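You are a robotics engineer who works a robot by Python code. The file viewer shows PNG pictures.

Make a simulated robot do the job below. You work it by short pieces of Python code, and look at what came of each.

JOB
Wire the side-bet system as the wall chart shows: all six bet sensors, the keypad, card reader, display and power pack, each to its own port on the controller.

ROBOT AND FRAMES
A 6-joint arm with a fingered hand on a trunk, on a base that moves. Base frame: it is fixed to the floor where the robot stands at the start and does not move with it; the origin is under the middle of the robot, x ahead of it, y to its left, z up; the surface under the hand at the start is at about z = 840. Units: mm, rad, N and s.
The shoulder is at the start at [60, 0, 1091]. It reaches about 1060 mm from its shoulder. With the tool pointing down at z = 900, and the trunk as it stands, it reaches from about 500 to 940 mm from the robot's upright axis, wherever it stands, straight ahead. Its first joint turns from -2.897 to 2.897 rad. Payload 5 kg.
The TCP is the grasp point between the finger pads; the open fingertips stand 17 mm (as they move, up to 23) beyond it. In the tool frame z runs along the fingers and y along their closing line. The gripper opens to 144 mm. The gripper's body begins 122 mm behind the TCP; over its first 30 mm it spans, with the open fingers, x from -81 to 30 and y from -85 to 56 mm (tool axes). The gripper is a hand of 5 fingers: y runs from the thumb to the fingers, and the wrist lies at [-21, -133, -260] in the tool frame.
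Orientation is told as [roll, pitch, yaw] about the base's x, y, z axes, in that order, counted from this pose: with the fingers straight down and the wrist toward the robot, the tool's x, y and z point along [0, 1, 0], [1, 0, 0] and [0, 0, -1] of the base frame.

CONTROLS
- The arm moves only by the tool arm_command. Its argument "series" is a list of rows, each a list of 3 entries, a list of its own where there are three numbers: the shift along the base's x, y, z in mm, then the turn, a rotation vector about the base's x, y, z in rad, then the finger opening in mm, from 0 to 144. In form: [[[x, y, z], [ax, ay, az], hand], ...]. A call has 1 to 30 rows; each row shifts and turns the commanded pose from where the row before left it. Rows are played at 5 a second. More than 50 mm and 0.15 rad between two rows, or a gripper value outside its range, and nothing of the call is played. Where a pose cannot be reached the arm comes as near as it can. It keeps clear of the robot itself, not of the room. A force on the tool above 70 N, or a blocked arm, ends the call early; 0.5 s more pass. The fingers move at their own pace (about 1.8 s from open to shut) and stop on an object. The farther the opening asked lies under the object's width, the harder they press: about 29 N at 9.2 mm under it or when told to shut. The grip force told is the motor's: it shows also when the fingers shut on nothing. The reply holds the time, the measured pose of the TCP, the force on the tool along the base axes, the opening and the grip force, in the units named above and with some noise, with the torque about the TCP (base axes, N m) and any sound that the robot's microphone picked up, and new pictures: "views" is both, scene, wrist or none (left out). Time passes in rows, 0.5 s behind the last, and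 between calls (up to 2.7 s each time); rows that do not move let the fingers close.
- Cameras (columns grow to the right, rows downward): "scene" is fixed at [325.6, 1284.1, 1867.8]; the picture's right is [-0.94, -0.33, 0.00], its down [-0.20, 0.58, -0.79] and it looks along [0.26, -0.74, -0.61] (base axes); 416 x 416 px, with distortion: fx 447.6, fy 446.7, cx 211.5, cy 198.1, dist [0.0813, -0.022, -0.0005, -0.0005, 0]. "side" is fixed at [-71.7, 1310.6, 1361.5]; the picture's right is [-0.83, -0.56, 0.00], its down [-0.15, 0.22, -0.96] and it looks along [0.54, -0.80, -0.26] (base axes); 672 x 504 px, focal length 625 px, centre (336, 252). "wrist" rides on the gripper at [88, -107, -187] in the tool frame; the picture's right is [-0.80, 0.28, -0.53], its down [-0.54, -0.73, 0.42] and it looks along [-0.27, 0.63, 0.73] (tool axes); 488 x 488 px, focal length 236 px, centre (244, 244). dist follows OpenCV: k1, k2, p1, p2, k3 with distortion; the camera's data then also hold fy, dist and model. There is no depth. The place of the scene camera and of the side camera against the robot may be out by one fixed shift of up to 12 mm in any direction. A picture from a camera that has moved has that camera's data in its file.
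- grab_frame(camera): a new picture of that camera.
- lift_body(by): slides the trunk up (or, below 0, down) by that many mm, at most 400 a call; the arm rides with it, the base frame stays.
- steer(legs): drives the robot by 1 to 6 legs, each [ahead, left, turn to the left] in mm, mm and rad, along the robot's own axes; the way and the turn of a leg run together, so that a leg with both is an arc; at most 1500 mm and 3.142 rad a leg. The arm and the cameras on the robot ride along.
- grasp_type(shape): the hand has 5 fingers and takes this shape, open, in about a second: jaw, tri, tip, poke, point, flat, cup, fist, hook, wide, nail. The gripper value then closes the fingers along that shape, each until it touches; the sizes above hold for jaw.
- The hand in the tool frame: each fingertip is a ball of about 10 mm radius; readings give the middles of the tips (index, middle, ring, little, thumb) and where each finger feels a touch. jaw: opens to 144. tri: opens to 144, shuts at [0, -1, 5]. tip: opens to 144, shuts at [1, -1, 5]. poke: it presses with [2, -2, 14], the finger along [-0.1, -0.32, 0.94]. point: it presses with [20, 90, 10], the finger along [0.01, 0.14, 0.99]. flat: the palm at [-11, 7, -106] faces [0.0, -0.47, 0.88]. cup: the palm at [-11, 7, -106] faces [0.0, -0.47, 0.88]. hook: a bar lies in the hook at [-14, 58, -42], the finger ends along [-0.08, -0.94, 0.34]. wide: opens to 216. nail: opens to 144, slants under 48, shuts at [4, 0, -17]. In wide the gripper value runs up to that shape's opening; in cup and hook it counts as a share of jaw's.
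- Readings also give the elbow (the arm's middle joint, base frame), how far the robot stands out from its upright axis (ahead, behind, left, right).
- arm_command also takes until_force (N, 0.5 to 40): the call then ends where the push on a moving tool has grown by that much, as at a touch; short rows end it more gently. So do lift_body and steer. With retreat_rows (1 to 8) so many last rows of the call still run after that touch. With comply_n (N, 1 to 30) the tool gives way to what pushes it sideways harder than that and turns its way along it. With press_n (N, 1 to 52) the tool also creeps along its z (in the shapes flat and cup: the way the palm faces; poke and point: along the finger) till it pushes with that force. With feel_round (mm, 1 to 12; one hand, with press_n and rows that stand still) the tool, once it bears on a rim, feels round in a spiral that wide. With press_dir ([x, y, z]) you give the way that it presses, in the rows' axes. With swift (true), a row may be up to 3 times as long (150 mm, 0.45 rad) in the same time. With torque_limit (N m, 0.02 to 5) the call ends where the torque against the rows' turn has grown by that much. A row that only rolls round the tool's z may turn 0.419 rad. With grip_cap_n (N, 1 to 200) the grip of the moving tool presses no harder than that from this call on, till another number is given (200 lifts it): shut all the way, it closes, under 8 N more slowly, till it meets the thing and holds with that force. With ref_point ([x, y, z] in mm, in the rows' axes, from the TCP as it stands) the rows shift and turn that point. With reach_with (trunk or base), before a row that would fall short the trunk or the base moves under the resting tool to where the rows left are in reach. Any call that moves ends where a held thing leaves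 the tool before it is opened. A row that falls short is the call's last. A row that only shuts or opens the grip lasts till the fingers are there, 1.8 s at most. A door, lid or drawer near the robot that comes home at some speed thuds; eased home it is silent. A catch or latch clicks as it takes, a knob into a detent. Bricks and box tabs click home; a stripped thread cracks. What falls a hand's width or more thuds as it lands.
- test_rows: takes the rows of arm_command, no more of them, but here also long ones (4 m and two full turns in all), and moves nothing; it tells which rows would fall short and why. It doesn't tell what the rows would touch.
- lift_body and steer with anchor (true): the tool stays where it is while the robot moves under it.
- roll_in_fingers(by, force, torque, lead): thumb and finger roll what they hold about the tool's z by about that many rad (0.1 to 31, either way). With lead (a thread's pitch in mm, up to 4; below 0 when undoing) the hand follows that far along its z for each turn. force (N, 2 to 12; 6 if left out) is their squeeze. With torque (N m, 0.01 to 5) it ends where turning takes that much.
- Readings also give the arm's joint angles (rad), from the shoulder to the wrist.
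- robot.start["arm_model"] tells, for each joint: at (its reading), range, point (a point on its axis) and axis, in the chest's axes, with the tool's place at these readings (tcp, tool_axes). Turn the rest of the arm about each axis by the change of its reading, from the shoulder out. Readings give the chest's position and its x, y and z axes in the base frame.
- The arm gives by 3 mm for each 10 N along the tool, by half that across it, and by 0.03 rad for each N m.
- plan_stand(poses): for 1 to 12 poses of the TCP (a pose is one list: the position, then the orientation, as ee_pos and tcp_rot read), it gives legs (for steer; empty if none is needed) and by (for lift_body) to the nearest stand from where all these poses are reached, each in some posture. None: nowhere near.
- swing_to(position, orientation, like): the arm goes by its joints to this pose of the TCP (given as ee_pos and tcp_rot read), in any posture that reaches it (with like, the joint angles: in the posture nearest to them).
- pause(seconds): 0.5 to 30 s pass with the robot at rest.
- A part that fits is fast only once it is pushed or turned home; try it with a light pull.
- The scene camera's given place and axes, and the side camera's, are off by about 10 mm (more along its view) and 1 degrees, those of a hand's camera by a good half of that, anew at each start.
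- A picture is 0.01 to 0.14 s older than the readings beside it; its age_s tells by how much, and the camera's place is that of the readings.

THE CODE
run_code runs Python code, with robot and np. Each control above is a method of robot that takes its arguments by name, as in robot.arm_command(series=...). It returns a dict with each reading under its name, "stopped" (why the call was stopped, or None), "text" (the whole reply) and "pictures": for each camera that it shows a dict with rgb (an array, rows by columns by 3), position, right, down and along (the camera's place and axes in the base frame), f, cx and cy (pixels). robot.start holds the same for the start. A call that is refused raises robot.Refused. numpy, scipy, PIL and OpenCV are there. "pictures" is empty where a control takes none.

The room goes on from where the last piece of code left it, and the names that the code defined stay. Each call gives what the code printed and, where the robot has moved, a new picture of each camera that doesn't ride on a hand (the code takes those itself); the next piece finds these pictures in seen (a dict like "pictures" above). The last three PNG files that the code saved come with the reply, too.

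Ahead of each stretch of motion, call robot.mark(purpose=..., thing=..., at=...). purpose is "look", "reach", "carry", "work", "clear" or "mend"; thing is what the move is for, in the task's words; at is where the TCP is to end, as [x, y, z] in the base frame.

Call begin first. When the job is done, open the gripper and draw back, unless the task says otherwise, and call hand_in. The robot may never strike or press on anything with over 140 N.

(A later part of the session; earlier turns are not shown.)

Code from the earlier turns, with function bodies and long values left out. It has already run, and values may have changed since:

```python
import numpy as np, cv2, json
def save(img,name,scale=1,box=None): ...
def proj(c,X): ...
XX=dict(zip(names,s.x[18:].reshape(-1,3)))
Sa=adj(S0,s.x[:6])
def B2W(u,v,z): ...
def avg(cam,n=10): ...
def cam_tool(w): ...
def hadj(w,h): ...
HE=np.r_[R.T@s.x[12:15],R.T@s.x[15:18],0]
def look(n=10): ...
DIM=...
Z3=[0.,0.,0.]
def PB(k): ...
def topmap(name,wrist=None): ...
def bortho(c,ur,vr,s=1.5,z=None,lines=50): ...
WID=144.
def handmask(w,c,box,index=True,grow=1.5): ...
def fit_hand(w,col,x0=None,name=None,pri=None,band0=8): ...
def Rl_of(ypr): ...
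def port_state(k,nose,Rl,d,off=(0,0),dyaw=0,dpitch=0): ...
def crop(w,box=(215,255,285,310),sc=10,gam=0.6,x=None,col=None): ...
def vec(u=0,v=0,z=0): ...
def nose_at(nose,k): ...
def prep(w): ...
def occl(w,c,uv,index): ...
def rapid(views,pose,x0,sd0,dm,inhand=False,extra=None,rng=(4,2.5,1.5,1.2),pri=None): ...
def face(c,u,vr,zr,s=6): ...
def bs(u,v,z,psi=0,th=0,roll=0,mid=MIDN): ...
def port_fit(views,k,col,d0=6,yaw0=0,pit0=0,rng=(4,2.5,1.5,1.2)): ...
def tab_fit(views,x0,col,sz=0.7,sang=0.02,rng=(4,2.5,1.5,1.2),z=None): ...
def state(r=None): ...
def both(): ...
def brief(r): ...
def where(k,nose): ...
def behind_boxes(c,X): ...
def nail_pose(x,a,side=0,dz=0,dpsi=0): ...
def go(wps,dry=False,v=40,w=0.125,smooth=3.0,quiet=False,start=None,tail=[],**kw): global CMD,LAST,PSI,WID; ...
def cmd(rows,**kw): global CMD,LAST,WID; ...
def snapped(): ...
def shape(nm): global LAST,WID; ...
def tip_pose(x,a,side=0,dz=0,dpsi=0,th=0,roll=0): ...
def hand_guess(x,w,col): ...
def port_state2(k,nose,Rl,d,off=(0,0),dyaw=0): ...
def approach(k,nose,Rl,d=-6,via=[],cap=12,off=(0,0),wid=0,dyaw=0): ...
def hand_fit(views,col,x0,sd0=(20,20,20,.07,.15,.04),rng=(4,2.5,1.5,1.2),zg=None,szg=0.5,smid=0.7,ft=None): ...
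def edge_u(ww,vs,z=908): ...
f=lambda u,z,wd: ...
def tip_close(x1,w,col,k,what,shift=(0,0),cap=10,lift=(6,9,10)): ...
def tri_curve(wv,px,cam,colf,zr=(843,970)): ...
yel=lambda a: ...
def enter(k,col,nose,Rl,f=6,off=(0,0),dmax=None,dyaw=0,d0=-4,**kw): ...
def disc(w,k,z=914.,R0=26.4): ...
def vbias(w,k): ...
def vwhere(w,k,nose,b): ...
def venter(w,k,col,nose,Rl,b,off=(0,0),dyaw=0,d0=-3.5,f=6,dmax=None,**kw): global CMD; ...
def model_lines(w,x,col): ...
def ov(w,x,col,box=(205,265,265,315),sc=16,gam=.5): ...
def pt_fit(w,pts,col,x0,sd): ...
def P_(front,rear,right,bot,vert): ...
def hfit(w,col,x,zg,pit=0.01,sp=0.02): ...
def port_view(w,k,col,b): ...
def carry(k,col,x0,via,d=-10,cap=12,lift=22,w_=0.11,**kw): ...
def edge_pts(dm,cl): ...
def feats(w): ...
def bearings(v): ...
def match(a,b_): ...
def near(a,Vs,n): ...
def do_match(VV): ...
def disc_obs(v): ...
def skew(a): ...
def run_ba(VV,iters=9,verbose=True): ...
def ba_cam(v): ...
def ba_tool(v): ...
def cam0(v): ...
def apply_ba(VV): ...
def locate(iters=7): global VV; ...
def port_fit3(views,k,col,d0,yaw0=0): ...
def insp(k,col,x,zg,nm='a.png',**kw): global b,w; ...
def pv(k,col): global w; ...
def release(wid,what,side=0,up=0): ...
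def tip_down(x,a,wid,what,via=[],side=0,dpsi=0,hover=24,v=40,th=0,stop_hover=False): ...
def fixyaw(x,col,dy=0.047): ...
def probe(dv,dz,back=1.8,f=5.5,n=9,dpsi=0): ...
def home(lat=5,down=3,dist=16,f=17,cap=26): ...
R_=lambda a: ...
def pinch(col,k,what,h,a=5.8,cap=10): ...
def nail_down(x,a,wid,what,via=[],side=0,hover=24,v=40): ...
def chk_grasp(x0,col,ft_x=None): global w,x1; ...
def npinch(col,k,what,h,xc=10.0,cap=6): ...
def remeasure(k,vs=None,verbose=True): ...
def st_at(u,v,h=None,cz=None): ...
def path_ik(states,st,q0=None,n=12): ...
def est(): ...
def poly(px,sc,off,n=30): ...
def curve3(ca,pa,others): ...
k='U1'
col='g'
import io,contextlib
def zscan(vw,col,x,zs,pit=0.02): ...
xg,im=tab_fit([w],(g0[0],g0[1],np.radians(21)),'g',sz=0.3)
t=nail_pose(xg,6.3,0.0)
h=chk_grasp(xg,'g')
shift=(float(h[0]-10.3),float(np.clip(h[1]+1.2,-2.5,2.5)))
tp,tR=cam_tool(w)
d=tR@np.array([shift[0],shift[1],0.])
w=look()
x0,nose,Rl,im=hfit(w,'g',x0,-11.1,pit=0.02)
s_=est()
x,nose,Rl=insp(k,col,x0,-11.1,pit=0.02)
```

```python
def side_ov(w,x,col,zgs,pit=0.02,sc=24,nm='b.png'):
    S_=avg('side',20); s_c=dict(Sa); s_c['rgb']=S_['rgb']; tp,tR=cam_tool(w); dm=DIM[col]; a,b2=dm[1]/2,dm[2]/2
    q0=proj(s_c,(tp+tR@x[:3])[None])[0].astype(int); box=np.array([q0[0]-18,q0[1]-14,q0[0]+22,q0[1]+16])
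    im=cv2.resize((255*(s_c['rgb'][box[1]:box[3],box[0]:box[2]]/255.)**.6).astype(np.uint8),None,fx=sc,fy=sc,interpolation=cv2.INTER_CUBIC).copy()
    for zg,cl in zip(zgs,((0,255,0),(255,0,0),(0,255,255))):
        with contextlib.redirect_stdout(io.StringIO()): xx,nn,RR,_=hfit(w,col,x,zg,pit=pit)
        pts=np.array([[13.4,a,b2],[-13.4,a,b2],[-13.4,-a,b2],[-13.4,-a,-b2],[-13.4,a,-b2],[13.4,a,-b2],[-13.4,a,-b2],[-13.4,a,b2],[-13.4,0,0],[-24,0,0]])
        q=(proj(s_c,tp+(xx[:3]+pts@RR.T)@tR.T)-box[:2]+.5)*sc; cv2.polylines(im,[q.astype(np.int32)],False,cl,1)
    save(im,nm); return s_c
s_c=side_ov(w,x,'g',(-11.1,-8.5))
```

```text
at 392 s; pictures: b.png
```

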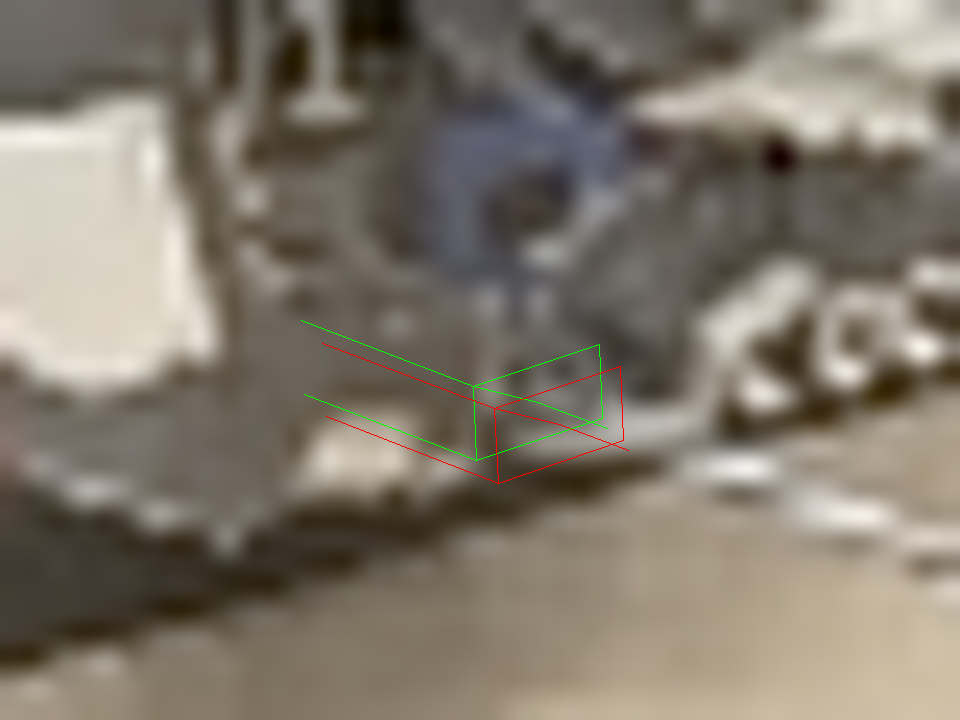

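```python
x,nose,Rl,_=hfit(w,'g',x,-10.4,pit=0.02); x,nose,Rl=fixyaw(x,col,0.015)
venter(w,k,col,nose,Rl,(0,0),off=(0.0,0.3),d0=-4.5,f=6,grip_cap_n=15)
x,nose,Rl=insp(k,col,x,-10.4,pit=0.02)
```

```text
inhand [ 11.7   -1.41 -10.37] ypr [1.8 0.8 2.4] sd [1.  1.1 1.5] nose [ 35.09  -2.16 -10.05] c 0.19 70
t 394.2 pos [-39.4 111.2 864.5] F [ 1.3 -1.3  0. ] T [ 0.01 -0.01  0.  ] w 9.7 g 15.2 tips [4.1, 15.0, -14.9] [2.3, -17.1, -18.1]
   > touch: [[3.6, 7.7, -13.7], -, -, -, [2.3, -9.3, -14.4]]
   > stopped in row 9: the force on the tool changed by as much as was asked; the commanded pose now lies on the row's line, as far along as the tool got
   located [-38.86 109.43 864.95] corr [0.25 0.03 0.15] sd [0.19 0.24 0.21]
inhand [ 11.36  -1.47 -10.25] ypr [1.4 1.  2.8] sd [2.  1.1 1.7] nose [34.75 -2.05 -9.84] c 0.18 27
   nose [ 3.36 -0.3  -0.16] plug ypr [-1.   0.1  0.3] hand [-2.4  1.  -2.5]
at 394 s; pictures: scene, side, a.png
```

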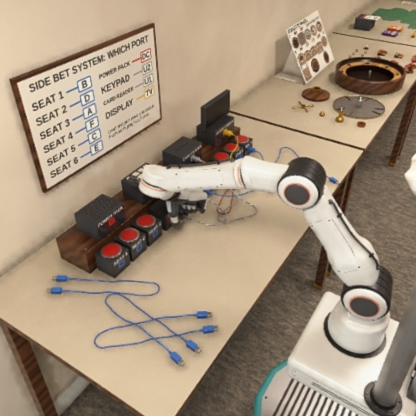

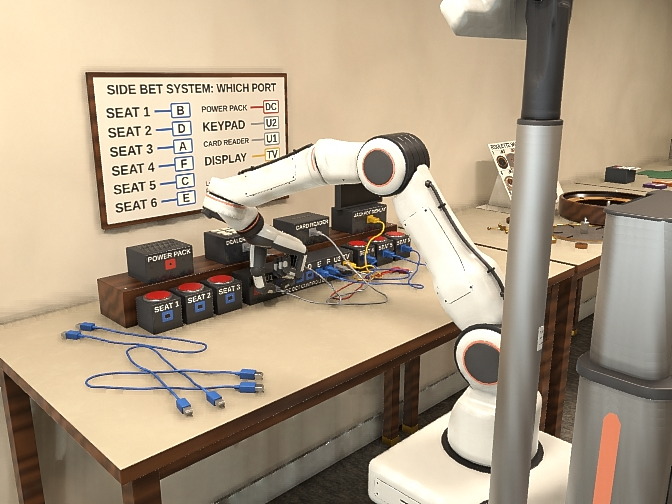

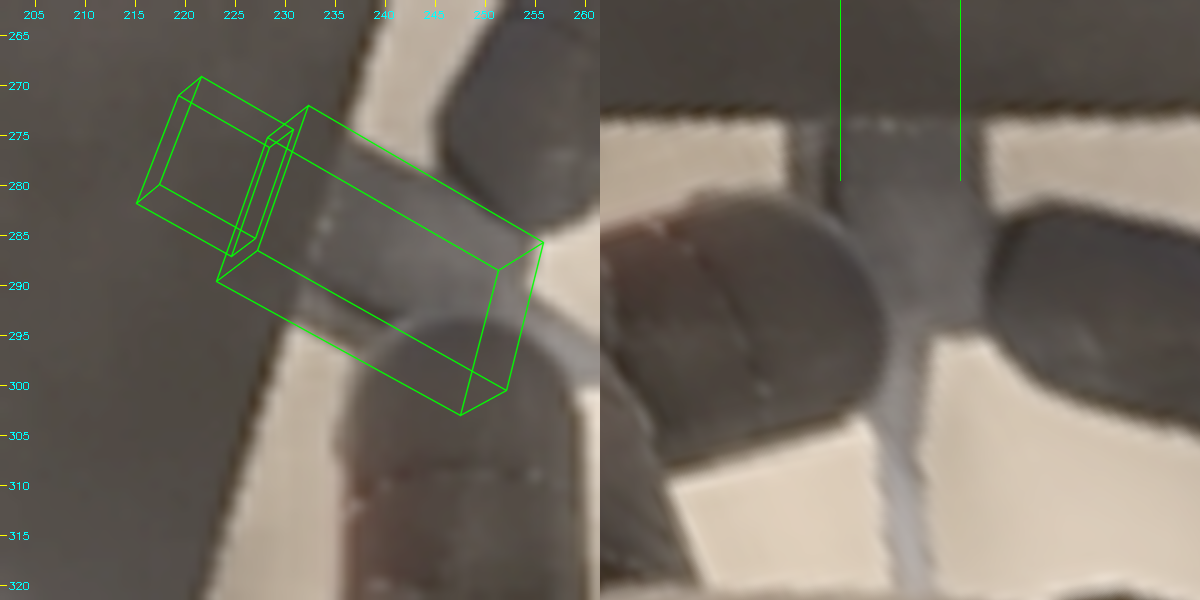

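```python
print(home(lat=0.8,down=1.2,dist=14,f=15,cap=22))
pv('U1','g')
```

```text
t 396.9 pos [-32.6 112.  864.3] F [-5.8  0.3  1.3] T [ 0.01 -0.11 -0.06] w 9.0 g 21.8 tips [4.1, 15.0, -14.9] [0.8, -16.8, -18.5]
   > touch: [[1.4, 7.3, -12.7], -, -, -, [-0.9, -8.0, -11.9]]
   > heard: snap
   > stopped in row 11: the force on the tool changed by as much as was asked; the commanded pose now lies on the row's line, as far along as the tool got
True
   located [-31.56 110.48 863.9 ] corr [-0.03 -0.11  0.59] sd [0.21 0.25 0.22]
at 397 s; pictures: scene, side, a.png
```

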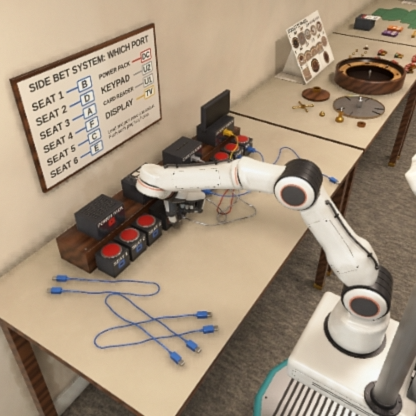

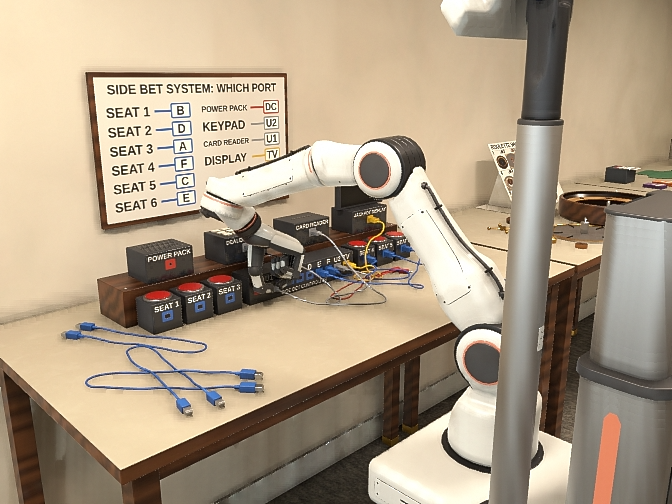

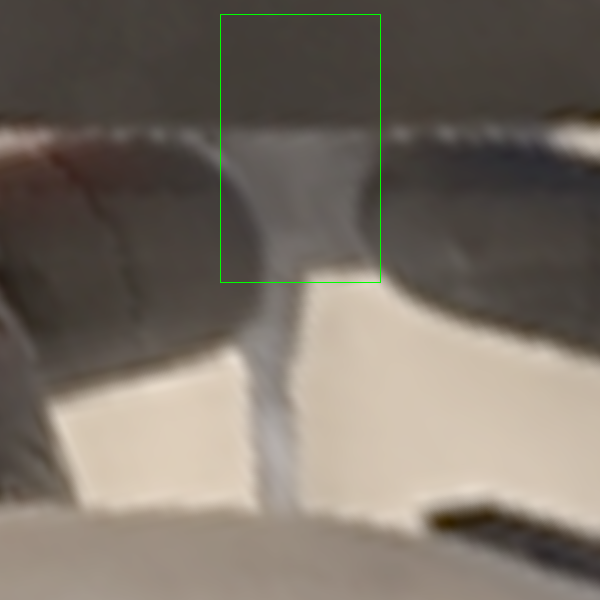

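```python
release(30,'plug in U1')
s_=both()
robot.mark(purpose='reach',thing='blue lead for seat 2',at=[float(q) for q in B2W(-225,360,950)])
go([(s_[0]-5,s_[1]+1,s_[2]+16,0,0,0,30,8),(-75,135,915,0.1,0,0,30,22),(-215,355,955,1.65,0,0,40,40)])
w=look(); locate(); save(w['rgb'],'a.png',2)
cw=hadj(w,HE)|{'rgb':w['rgb']}; save(bortho(cw,(-380,20),(350,650),s=3),'b.png')
```

```text
t 398.3 pos [-31.9 113.  863. ] F [-0.7  0.4 -0.7] T [-0.01  0.04 -0.02] w 31.7 g 0.0 tips [3.7, 26.6, -15.8] [2.9, -26.1, -17.3]
rows 21 ikerr 0.0 margins [2.35 1.22 0.48 1.65 1.12 1.57] min|j6| 0.87 maxstep 0.11 end [-0.51 -0.25  0.    2.08 -0.62  0.87  0.43]
t 402.9 pos [-215.5  354.4  955.8] F [-0.3  0.6  0.3] T [-0.    0.01  0.  ] w 38.8 g 0.2 tips [1.6, 29.9, -15.9] [2.6, -31.5, -18.1]
   err [-0.55 -1.34  1.69] [ 0.3 -0.3  0.2]
   located [-215.57  354.08  956.74] corr [ 0.53  0.02 -0.44] sd [0.6  0.73 0.74]
at 403 s; pictures: scene, side, a.png, b.png
```

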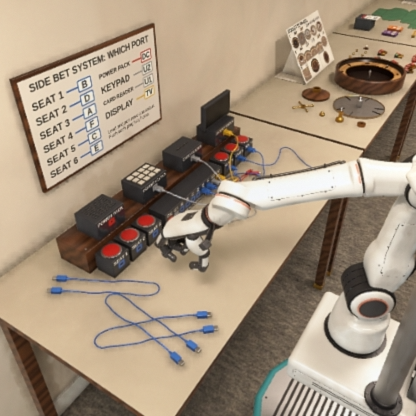

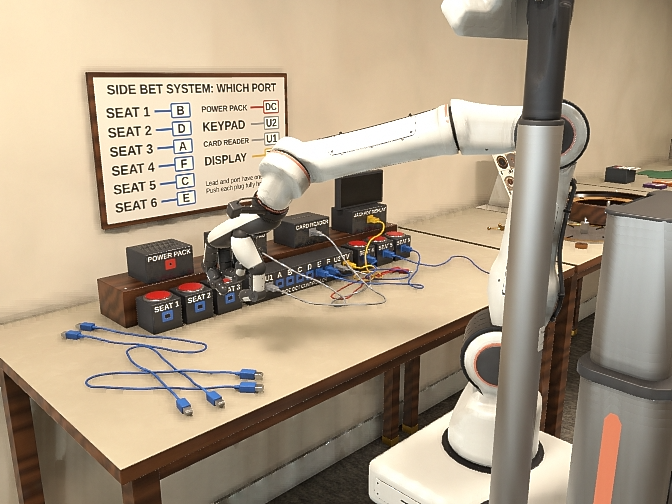

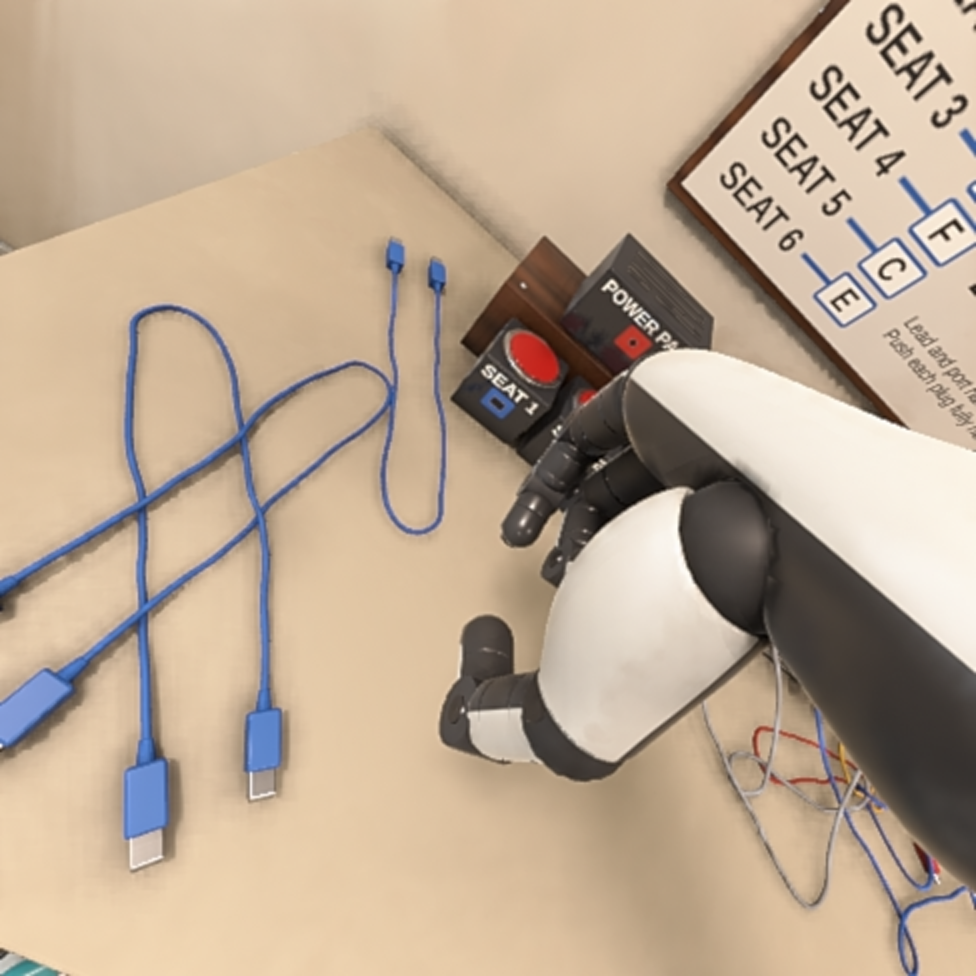

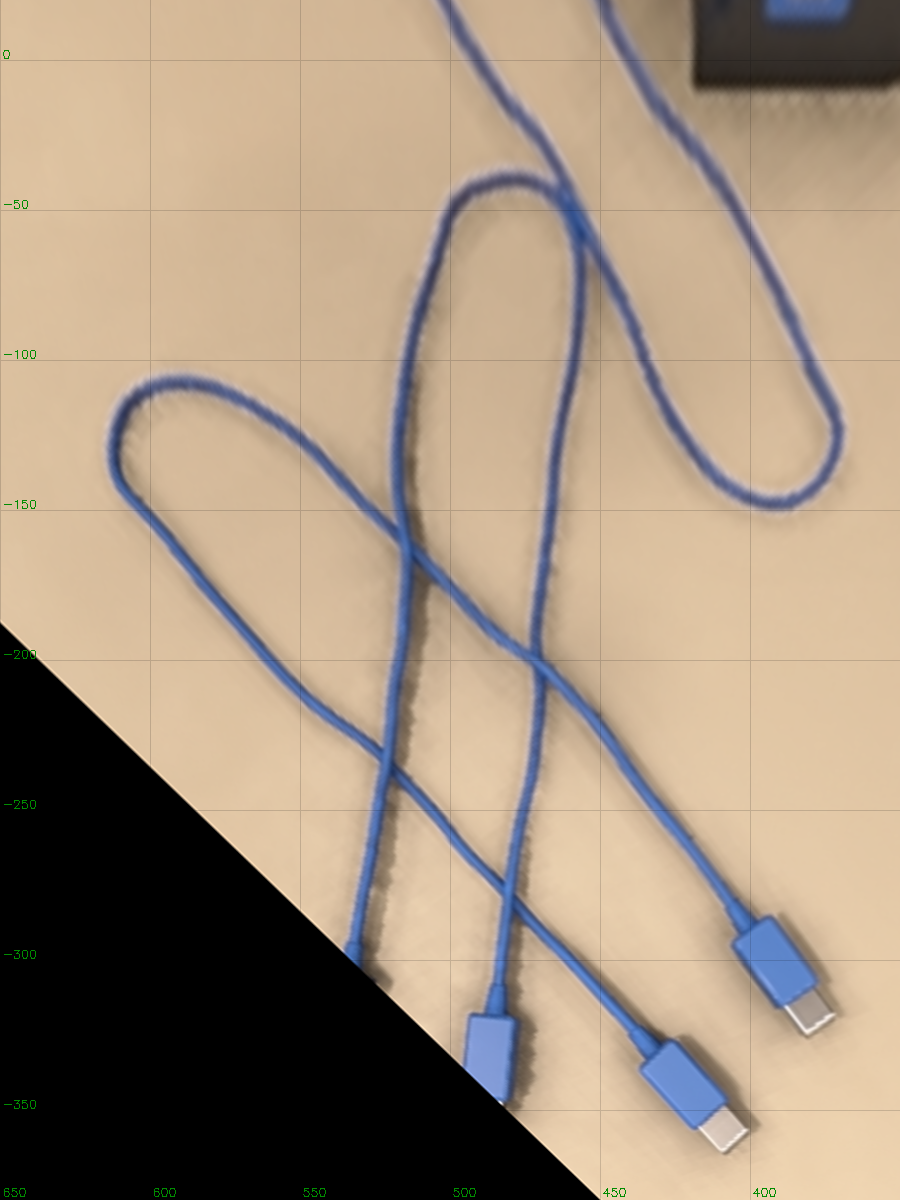

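```python
c,s_c=topmap('')
xa,im=tab_fit([c,s_c],(-317,535,np.radians(169)),'b',sz=0.3,rng=(2,1.5,1.2))
x3b,im2=tab_fit([w],(-302,393,np.radians(218)),'b',sz=0.3)
save(im,'b.png')
robot.mark(purpose='reach',thing='blue lead for seat 2',at=[float(q) for q in B2W(xa[0],xa[1],853)])
shape('tip'); CMD=None
t=tip_down(xa,5.8,26,'blue lead for seat 2',via=[(-280,490,925,2.6,0,0,40,40)],hover=24,v=25)
h=chk_grasp(xa,'b')
```

```text
b table [-317.78  535.93  848.13] psi 169.4 p/r [ 0.4 -0.1] sd [0.38 0.23 0.26] c 0.14 237
b table [-301.25  392.49  848.09] psi 217.5 p/r [ 0.8 -1.9] sd [0.11 0.14 0.3 ] c 0.35 121
t 403.8 pos [-215.4  354.2  955.9] F [-0.1 -0.2  0.7] T [ 0.03 -0.03  0.01] w 129.6 g 0.0 tips [0.5, 80.7, 3.9] [0.8, -79.0, 2.8]
rows 15 ikerr 0.0 margins [2.24 1.21 0.46 2.28 2.   1.53] min|j6| 0.72 maxstep 0.19 end [-0.62  0.02  0.    2.07  0.55  0.79 -1.48]
t 407.3 pos [-312.6  536.8  858.9] F [-1.   0.1 -0.8] T [ 0.01  0.   -0.04] w 25.2 g 0.1 tips [-0.5, 23.3, 6.2] [-0.1, -23.8, 3.9]
   err [-1.15  0.8  -0.81] [0.3 0.3 0. ]
b table [-317.67  536.11  848.11] psi 171.5 p/r [0.3 0.1] sd [0.23 0.21 0.29] c 0.23 116
  in tool [ 7.54 -0.86  9.99] [1.9 0.5 1.6] a 5.6 [-0.5, 23.3, 6.2] [-0.1, -23.8, 3.9]
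at 407 s; pictures: scene, side, b.png, a.png
```

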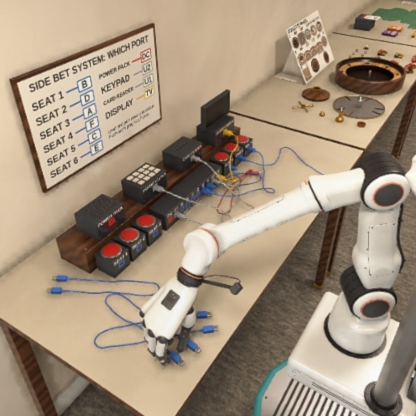

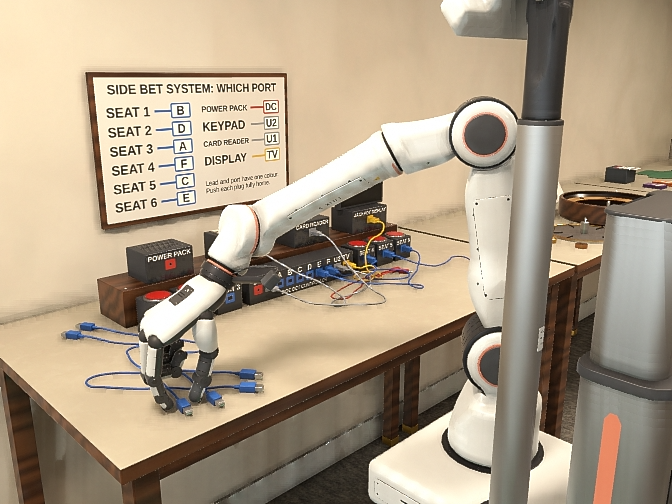

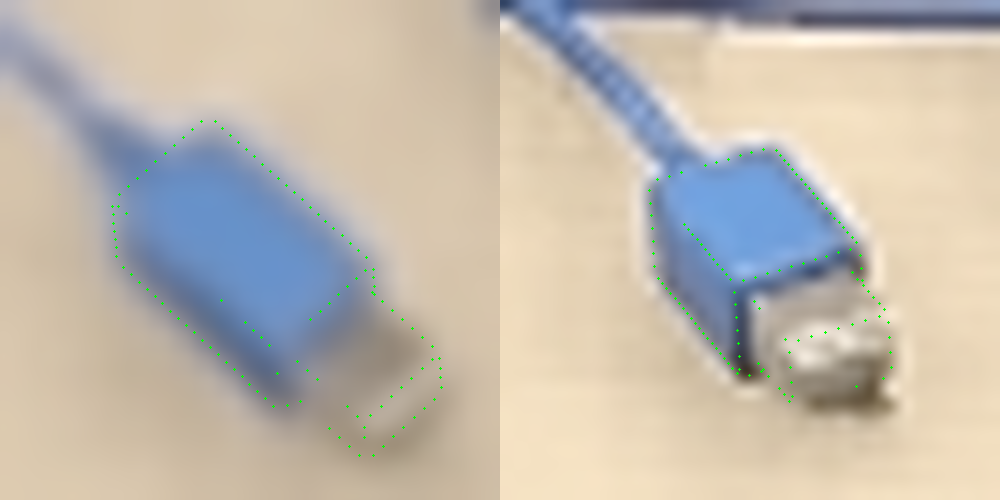

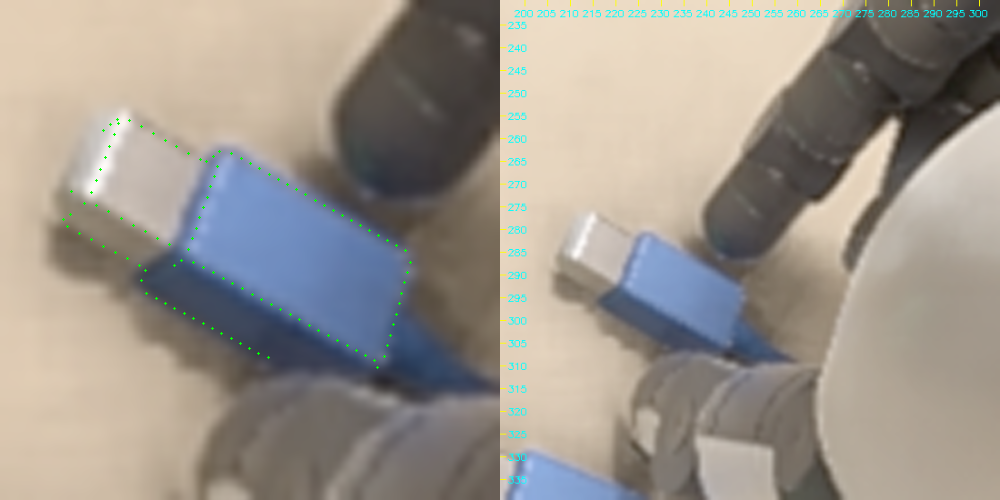

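```python
k='S2'; col='b'; print(list(XX))
x0,ok=pinch(col,k,'blue lead for seat 2',h); print(ok,x0)
if ok:
    carry(k,col,x0,[(-230,510,975,2.3,0,0,0,35),(-150,460,1025,1.2,0,0,0,35),(-135,360,985,0.2,0,0,0,35),(-115,312,910,0,0,0,0,30)],d=-10,cap=14)
    x,nose,Rl=insp(k,col,x0,10.1,pit=0.01)
```

```text
['S1', 'S2', 'S3', 'DC', 'U1', 'A', 'B', 'C', 'D', 'E', 'F', 'U2', 'TV', 'S4', 'S5', 'S6', 'PP', 'KP', 'CR', 'DP', 'B1', 'B2', 'B3', 'B4', 'B5', 'B6', 'L4a', 'L4b', 'L5a', 'L5b', 'Ya', 'Yb', 'Ra', 'Rb', 'L6a', 'L6b', 'G1a', 'G1b', 'G2a', 'G2b', 'L1a', 'L1b', 'L2a', 'L2b', 'L3a', 'L3b']
t 409.2 pos [-312.2  536.6  858.5] F [-0.3 -0.3  2.7] T [-0.07  0.04 -0.02] w 9.1 g 10.2 tips [1.7, 13.1, 6.4] [0.6, -18.9, 4.1]
   > mean force: [-0.59, -1.16, 4.37]
   > touch: [[1.6, 5.8, 5.8], -, -, -, [1.1, -11.8, 6.5]]
True [ 8.1  -2.2  10.04  0.    0.01  0.06]
rows 37 ikerr 0.0 margins [2.13 1.4  0.5  1.53 0.72 1.53] min|j6| 0.77 maxstep 0.19 end [-0.48  0.66  0.    1.13 -1.33  2.09  1.38]
t 415.7 pos [-128.6  346.4  958.3] F [-0.2 -0.1 -0.5] T [-0.02  0.02 -0.03] w 7.5 g 13.8 tips [1.7, 13.1, 5.8] [1.8, -18.5, 4.5]
   > touch: [[2.1, 6.1, 5.6], -, -, -, [1.3, -10.8, 5.0]]
t 417.5 pos [-51.2 306.1 885.8] F [ 0.2 -0.2  0.6] T [-0.02  0.01  0.  ] w 7.5 g 14.5 tips [1.7, 13.1, 5.8] [1.8, -18.5, 4.5]
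   > touch: [[2.0, 5.7, 5.9], -, -, -, [1.0, -9.4, 4.6]]
   err [0.8 0.9 0.9] [-0.2 -0.1 -0.1]
   located [-50.41 304.45 885.86] corr [ 0.07  1.03 -0.78] sd [0.28 0.59 0.42]
inhand [ 9.67 -3.6  10.09] ypr [-1.9  0.5  3. ] sd [0.9 1.1 1.4] nose [35.06 -2.76 10.34] c 0.15 75
   nose [-7.48  1.59  0.3 ] plug ypr [-2.  -0.2 -0.6] hand [-0.1  0.7 -3.6]
at 418 s; pictures: scene, side, a.png
```

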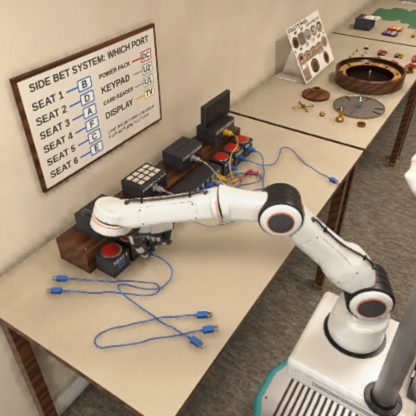

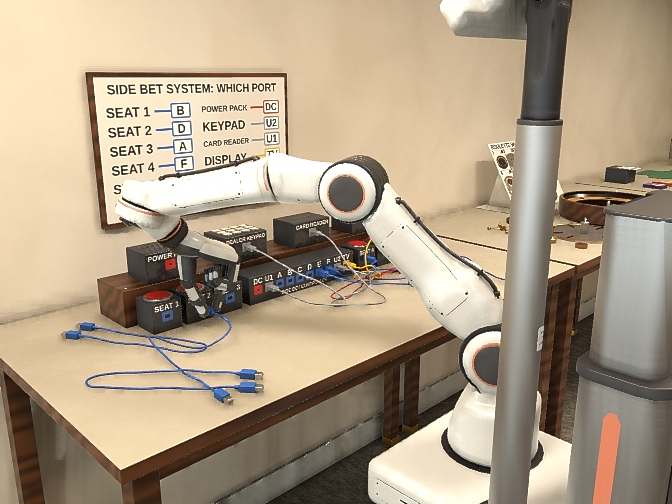

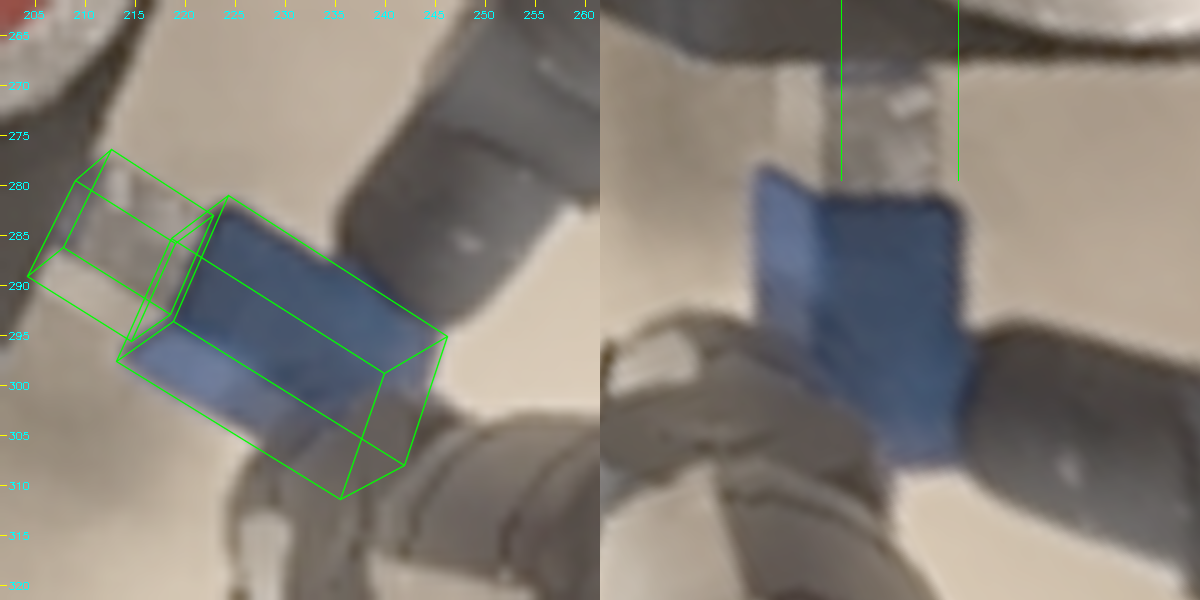

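```python
for kk in('S1','S2','S3','D','B','A','DC','PP'): remeasure(kk)
s_c=side_ov(w,x,'b',(10.1,12.5),pit=0.01)
```

```text
S1 7 delta [0.22 0.5  0.34] sd [0.66 0.38 0.38]
S2 16 delta [-0.21  0.02  0.68] sd [1.06 0.52 0.56]
S3 17 delta [0.39 0.63 0.27] sd [0.49 0.19 0.31]
D 6 delta [0.01 0.37 0.95] sd [0.2  0.3  0.53]
B 5 delta [-0.2   0.54  1.5 ] sd [0.24 0.33 0.76]
A few 1
DC 9 delta [0.26 0.34 0.47] sd [0.39 0.23 0.41]
PP 7 delta [0.5  0.76 0.18] sd [0.2  0.28 0.27]
at 418 s; pictures: b.png
```

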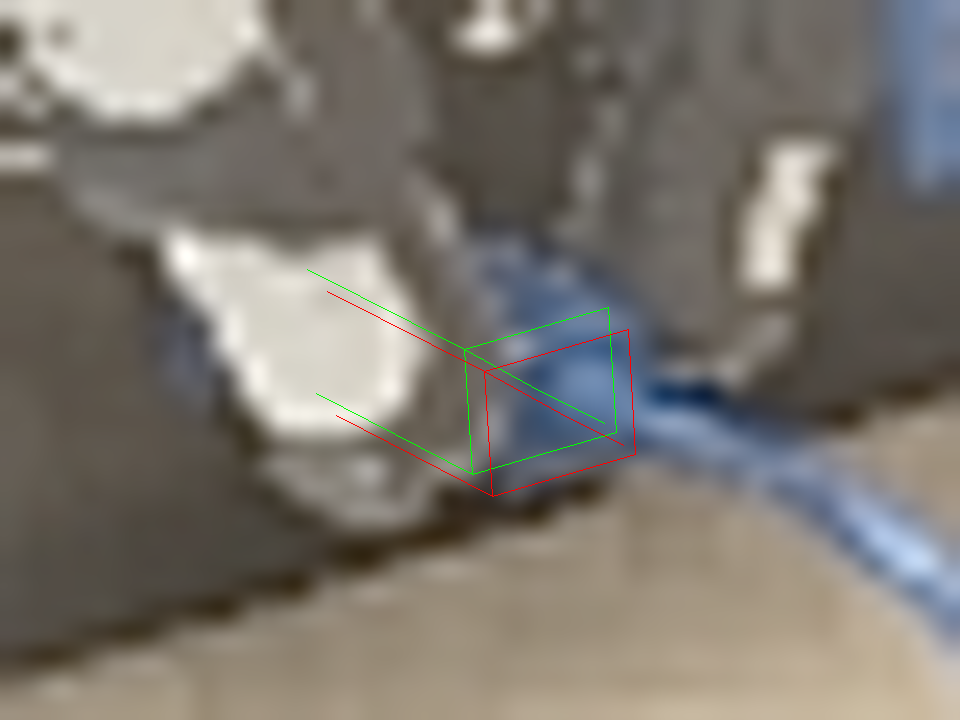

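```python
x,nose,Rl=fixyaw(x,col,0.04)
venter(w,k,col,nose,Rl,(0,0),off=(0.4,0.4),d0=-4.5,f=6,grip_cap_n=18)
x,nose,Rl=insp(k,col,x,10.2,pit=0.01)
```

```text
t 419.3 pos [-44.2 304.2 883.5] F [-2.3 -0.6 -0.5] T [ 0.   -0.01  0.01] w 8.4 g 18.2 tips [0.6, 13.3, 6.4] [0.2, -18.1, 4.1]
   > touch: [[1.0, 7.0, 5.4], -, -, -, [0.4, -10.6, 5.5]]
   > stopped in row 6: the force on the tool changed by as much as was asked; the commanded pose now lies on the row's line, as far along as the tool got
   located [-44.2  301.66 884.38] corr [ 0.89  0.78 -1.  ] sd [0.25 0.48 0.35]
inhand [ 8.96 -2.99 10.21] ypr [-2.2  0.6  3.1] sd [1.1 1.1 1.4] nose [34.34 -2.03 10.49] c 0.16 65
   nose [-2.02 -1.93 -1.37] plug ypr [-2.5  0.   0.1] hand [-0.3  0.5 -3. ]
at 419 s; pictures: scene, side, a.png
```

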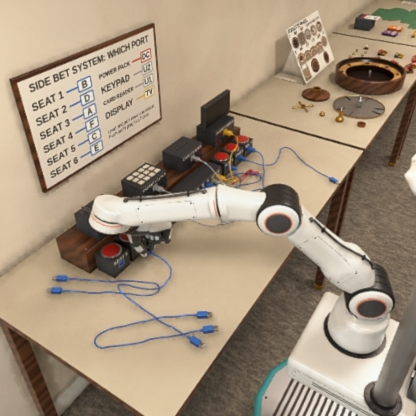

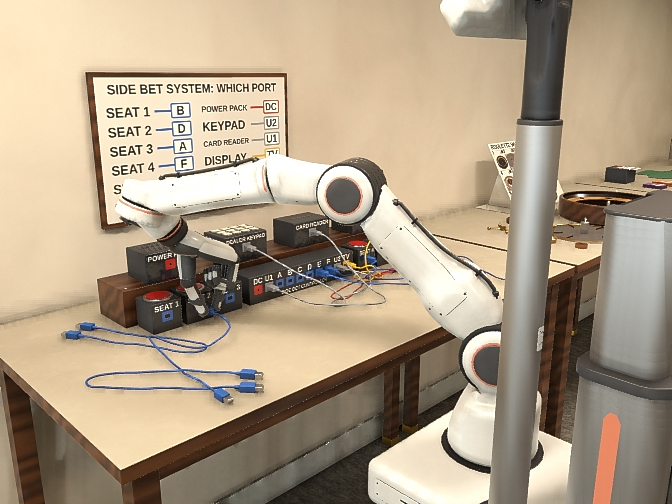

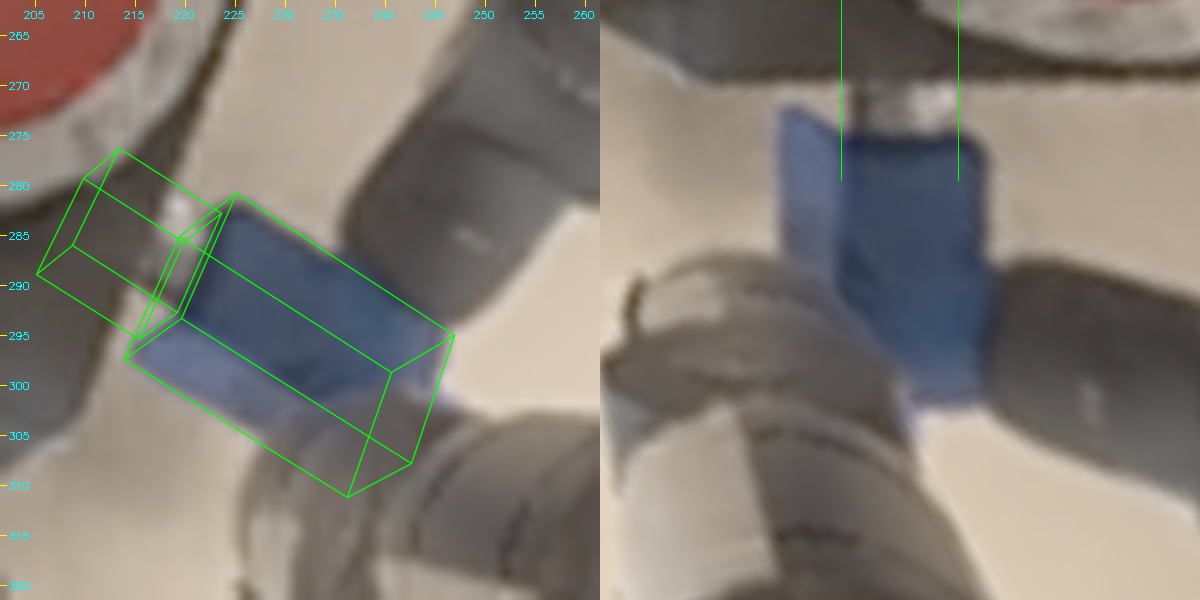

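```python
probe(1.8,1.8,back=2.0,f=6.5,n=8)
x,nose,Rl=insp(k,col,x,10.2,pit=0.01)
```

```text
t 421.9 pos [-36.4 304.4 887.3] F [-2.7 -1.  -0.9] T [-0.01  0.04 -0.03] w 8.4 g 18.1 tips [0.6, 13.3, 6.4] [0.2, -18.1, 4.1]
   > touch: [[0.9, 6.0, 5.3], -, -, -, [0.6, -10.4, 5.0]]
   > stopped in row 10: the force on the tool changed by as much as was asked; the commanded pose now lies on the row's line, as far along as the tool got
   located [-35.99 304.16 886.88] corr [1.21 0.17 0.56] sd [0.25 0.38 0.28]
inhand [ 8.82 -2.88 10.26] ypr [-2.4  0.5  3. ] sd [1.7 1.1 1.6] nose [34.2  -1.81 10.47] c 0.1 32
   nose [6.07 0.35 1.18] plug ypr [-2.7 -0.2  0. ] hand [-0.3  0.5 -3. ]
at 422 s; pictures: scene, side, a.png
```

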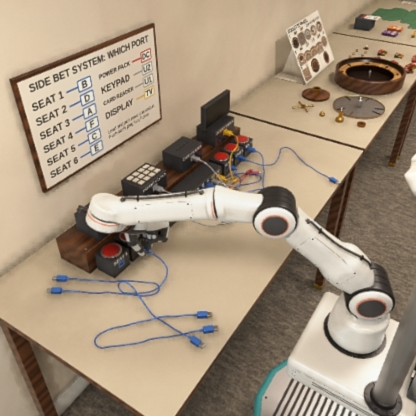

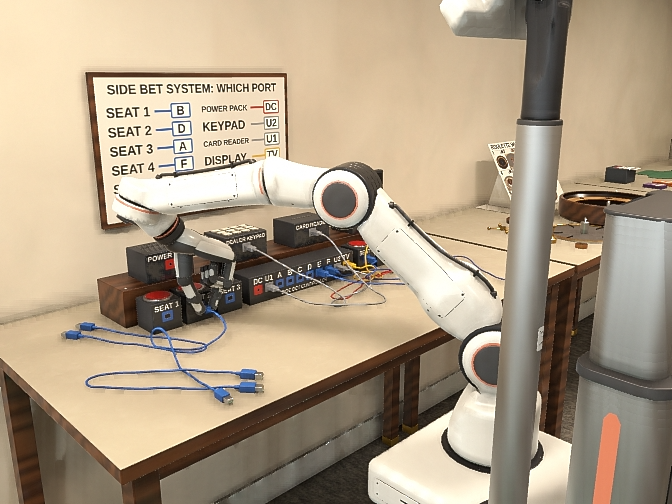

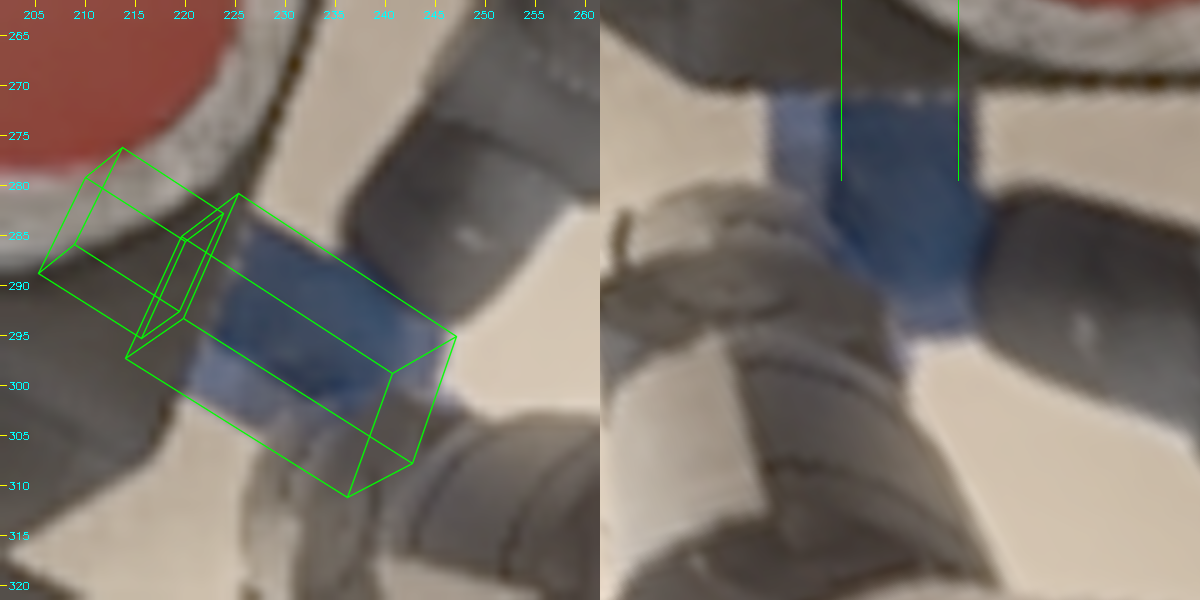

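```python
print(home(lat=4,down=2.9,dist=15,f=16,cap=26))
pv(k,col)
```

```text
t 423.8 pos [-37.  307.4 884.1] F [-5.3 -3.2  3.6] T [-0.05  0.02 -0.09] w 7.9 g 25.8 tips [1.2, 14.4, 5.9] [-0.7, -16.9, 3.1]
   > touch: [[2.2, 6.9, 5.9], -, -, -, [0.3, -8.9, 4.3]]
   > stopped in row 7: the force on the tool changed by as much as was asked; the commanded pose now lies on the row's line, as far along as the tool got
False
   located [-35.26 306.99 884.97] corr [ 0.62 -0.63 -0.13] sd [0.23 0.35 0.24]
at 424 s; pictures: scene, side, a.png
```

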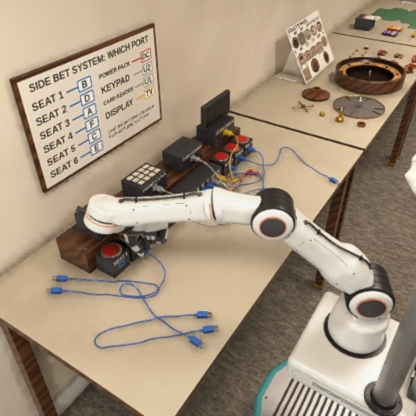

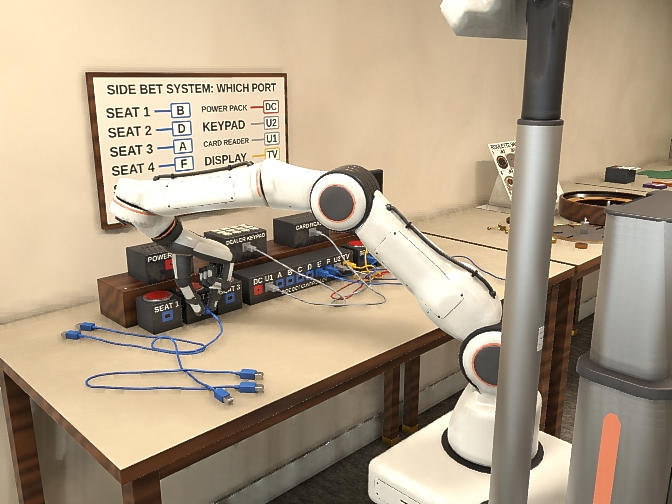

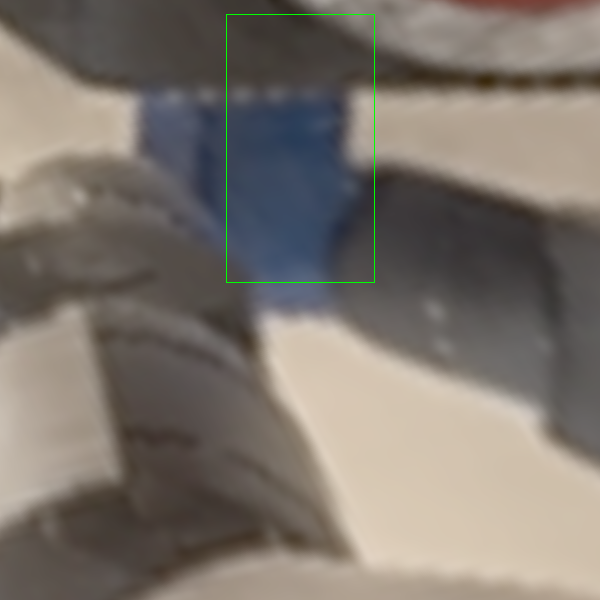

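```python
cmd([[vec(-0.5,-1.2,0.8),Z3,0.],[vec(0.5,-0.8,0.4),Z3,0.]]+[[vec(1.3,0.1,-0.1),Z3,0.]]*10,until_force=16,grip_cap_n=26); print(snapped())
pv(k,col)
```

```text
t 427.1 pos [-31.4 308.1 884.4] F [-7.4 -2.4  3.2] T [-0.04  0.03 -0.11] w 7.3 g 26.1 tips [1.2, 14.4, 5.9] [-2.3, -15.6, 4.2]
   > touch: [[0.6, 7.8, 5.8], -, -, -, [-2.0, -8.6, 3.5]]
   > heard: snap
   > stopped in row 12: the force on the tool changed by as much as was asked; the commanded pose now lies on the row's line, as far along as the tool got
True
   located [-28.93 305.66 885.65] corr [ 0.23 -0.14  0.2 ] sd [0.22 0.32 0.23]
at 427 s; pictures: scene, side, a.png
```

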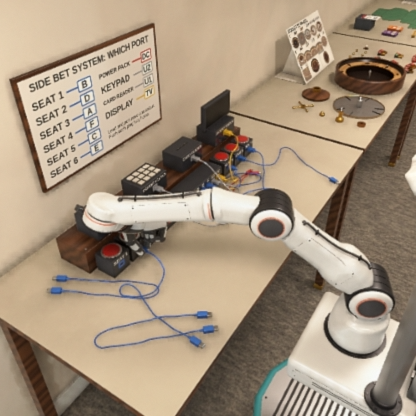

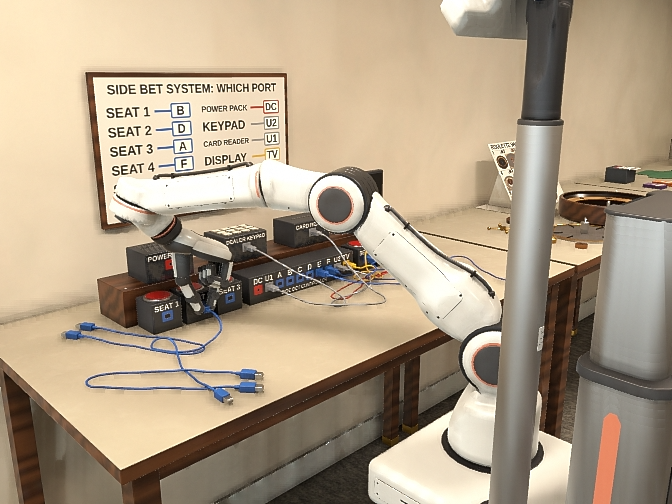

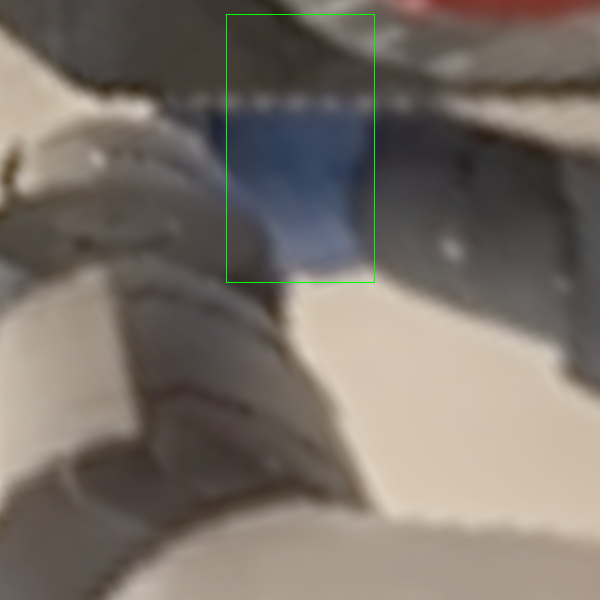

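```python
c,s_c=topmap('')
save(np.hstack([bortho(c,(-420,60),(250,660),s=1.7),bortho(s_c,(-420,60),(250,660),s=1.7)]),'a.png'); save(s_c['rgb'],'c.png',5,(50,300,290,430))
x3b,im=tab_fit([c,s_c],x3b[[0,1,3]],'b',sz=0.3,rng=(2,1.5,1.2))
```

```text
b table [-301.97  393.53  848.16] psi 216.0 p/r [0.8 1.1] sd [0.29 0.27 0.22] c 0.17 285
at 427 s; pictures: a.png, c.png
```

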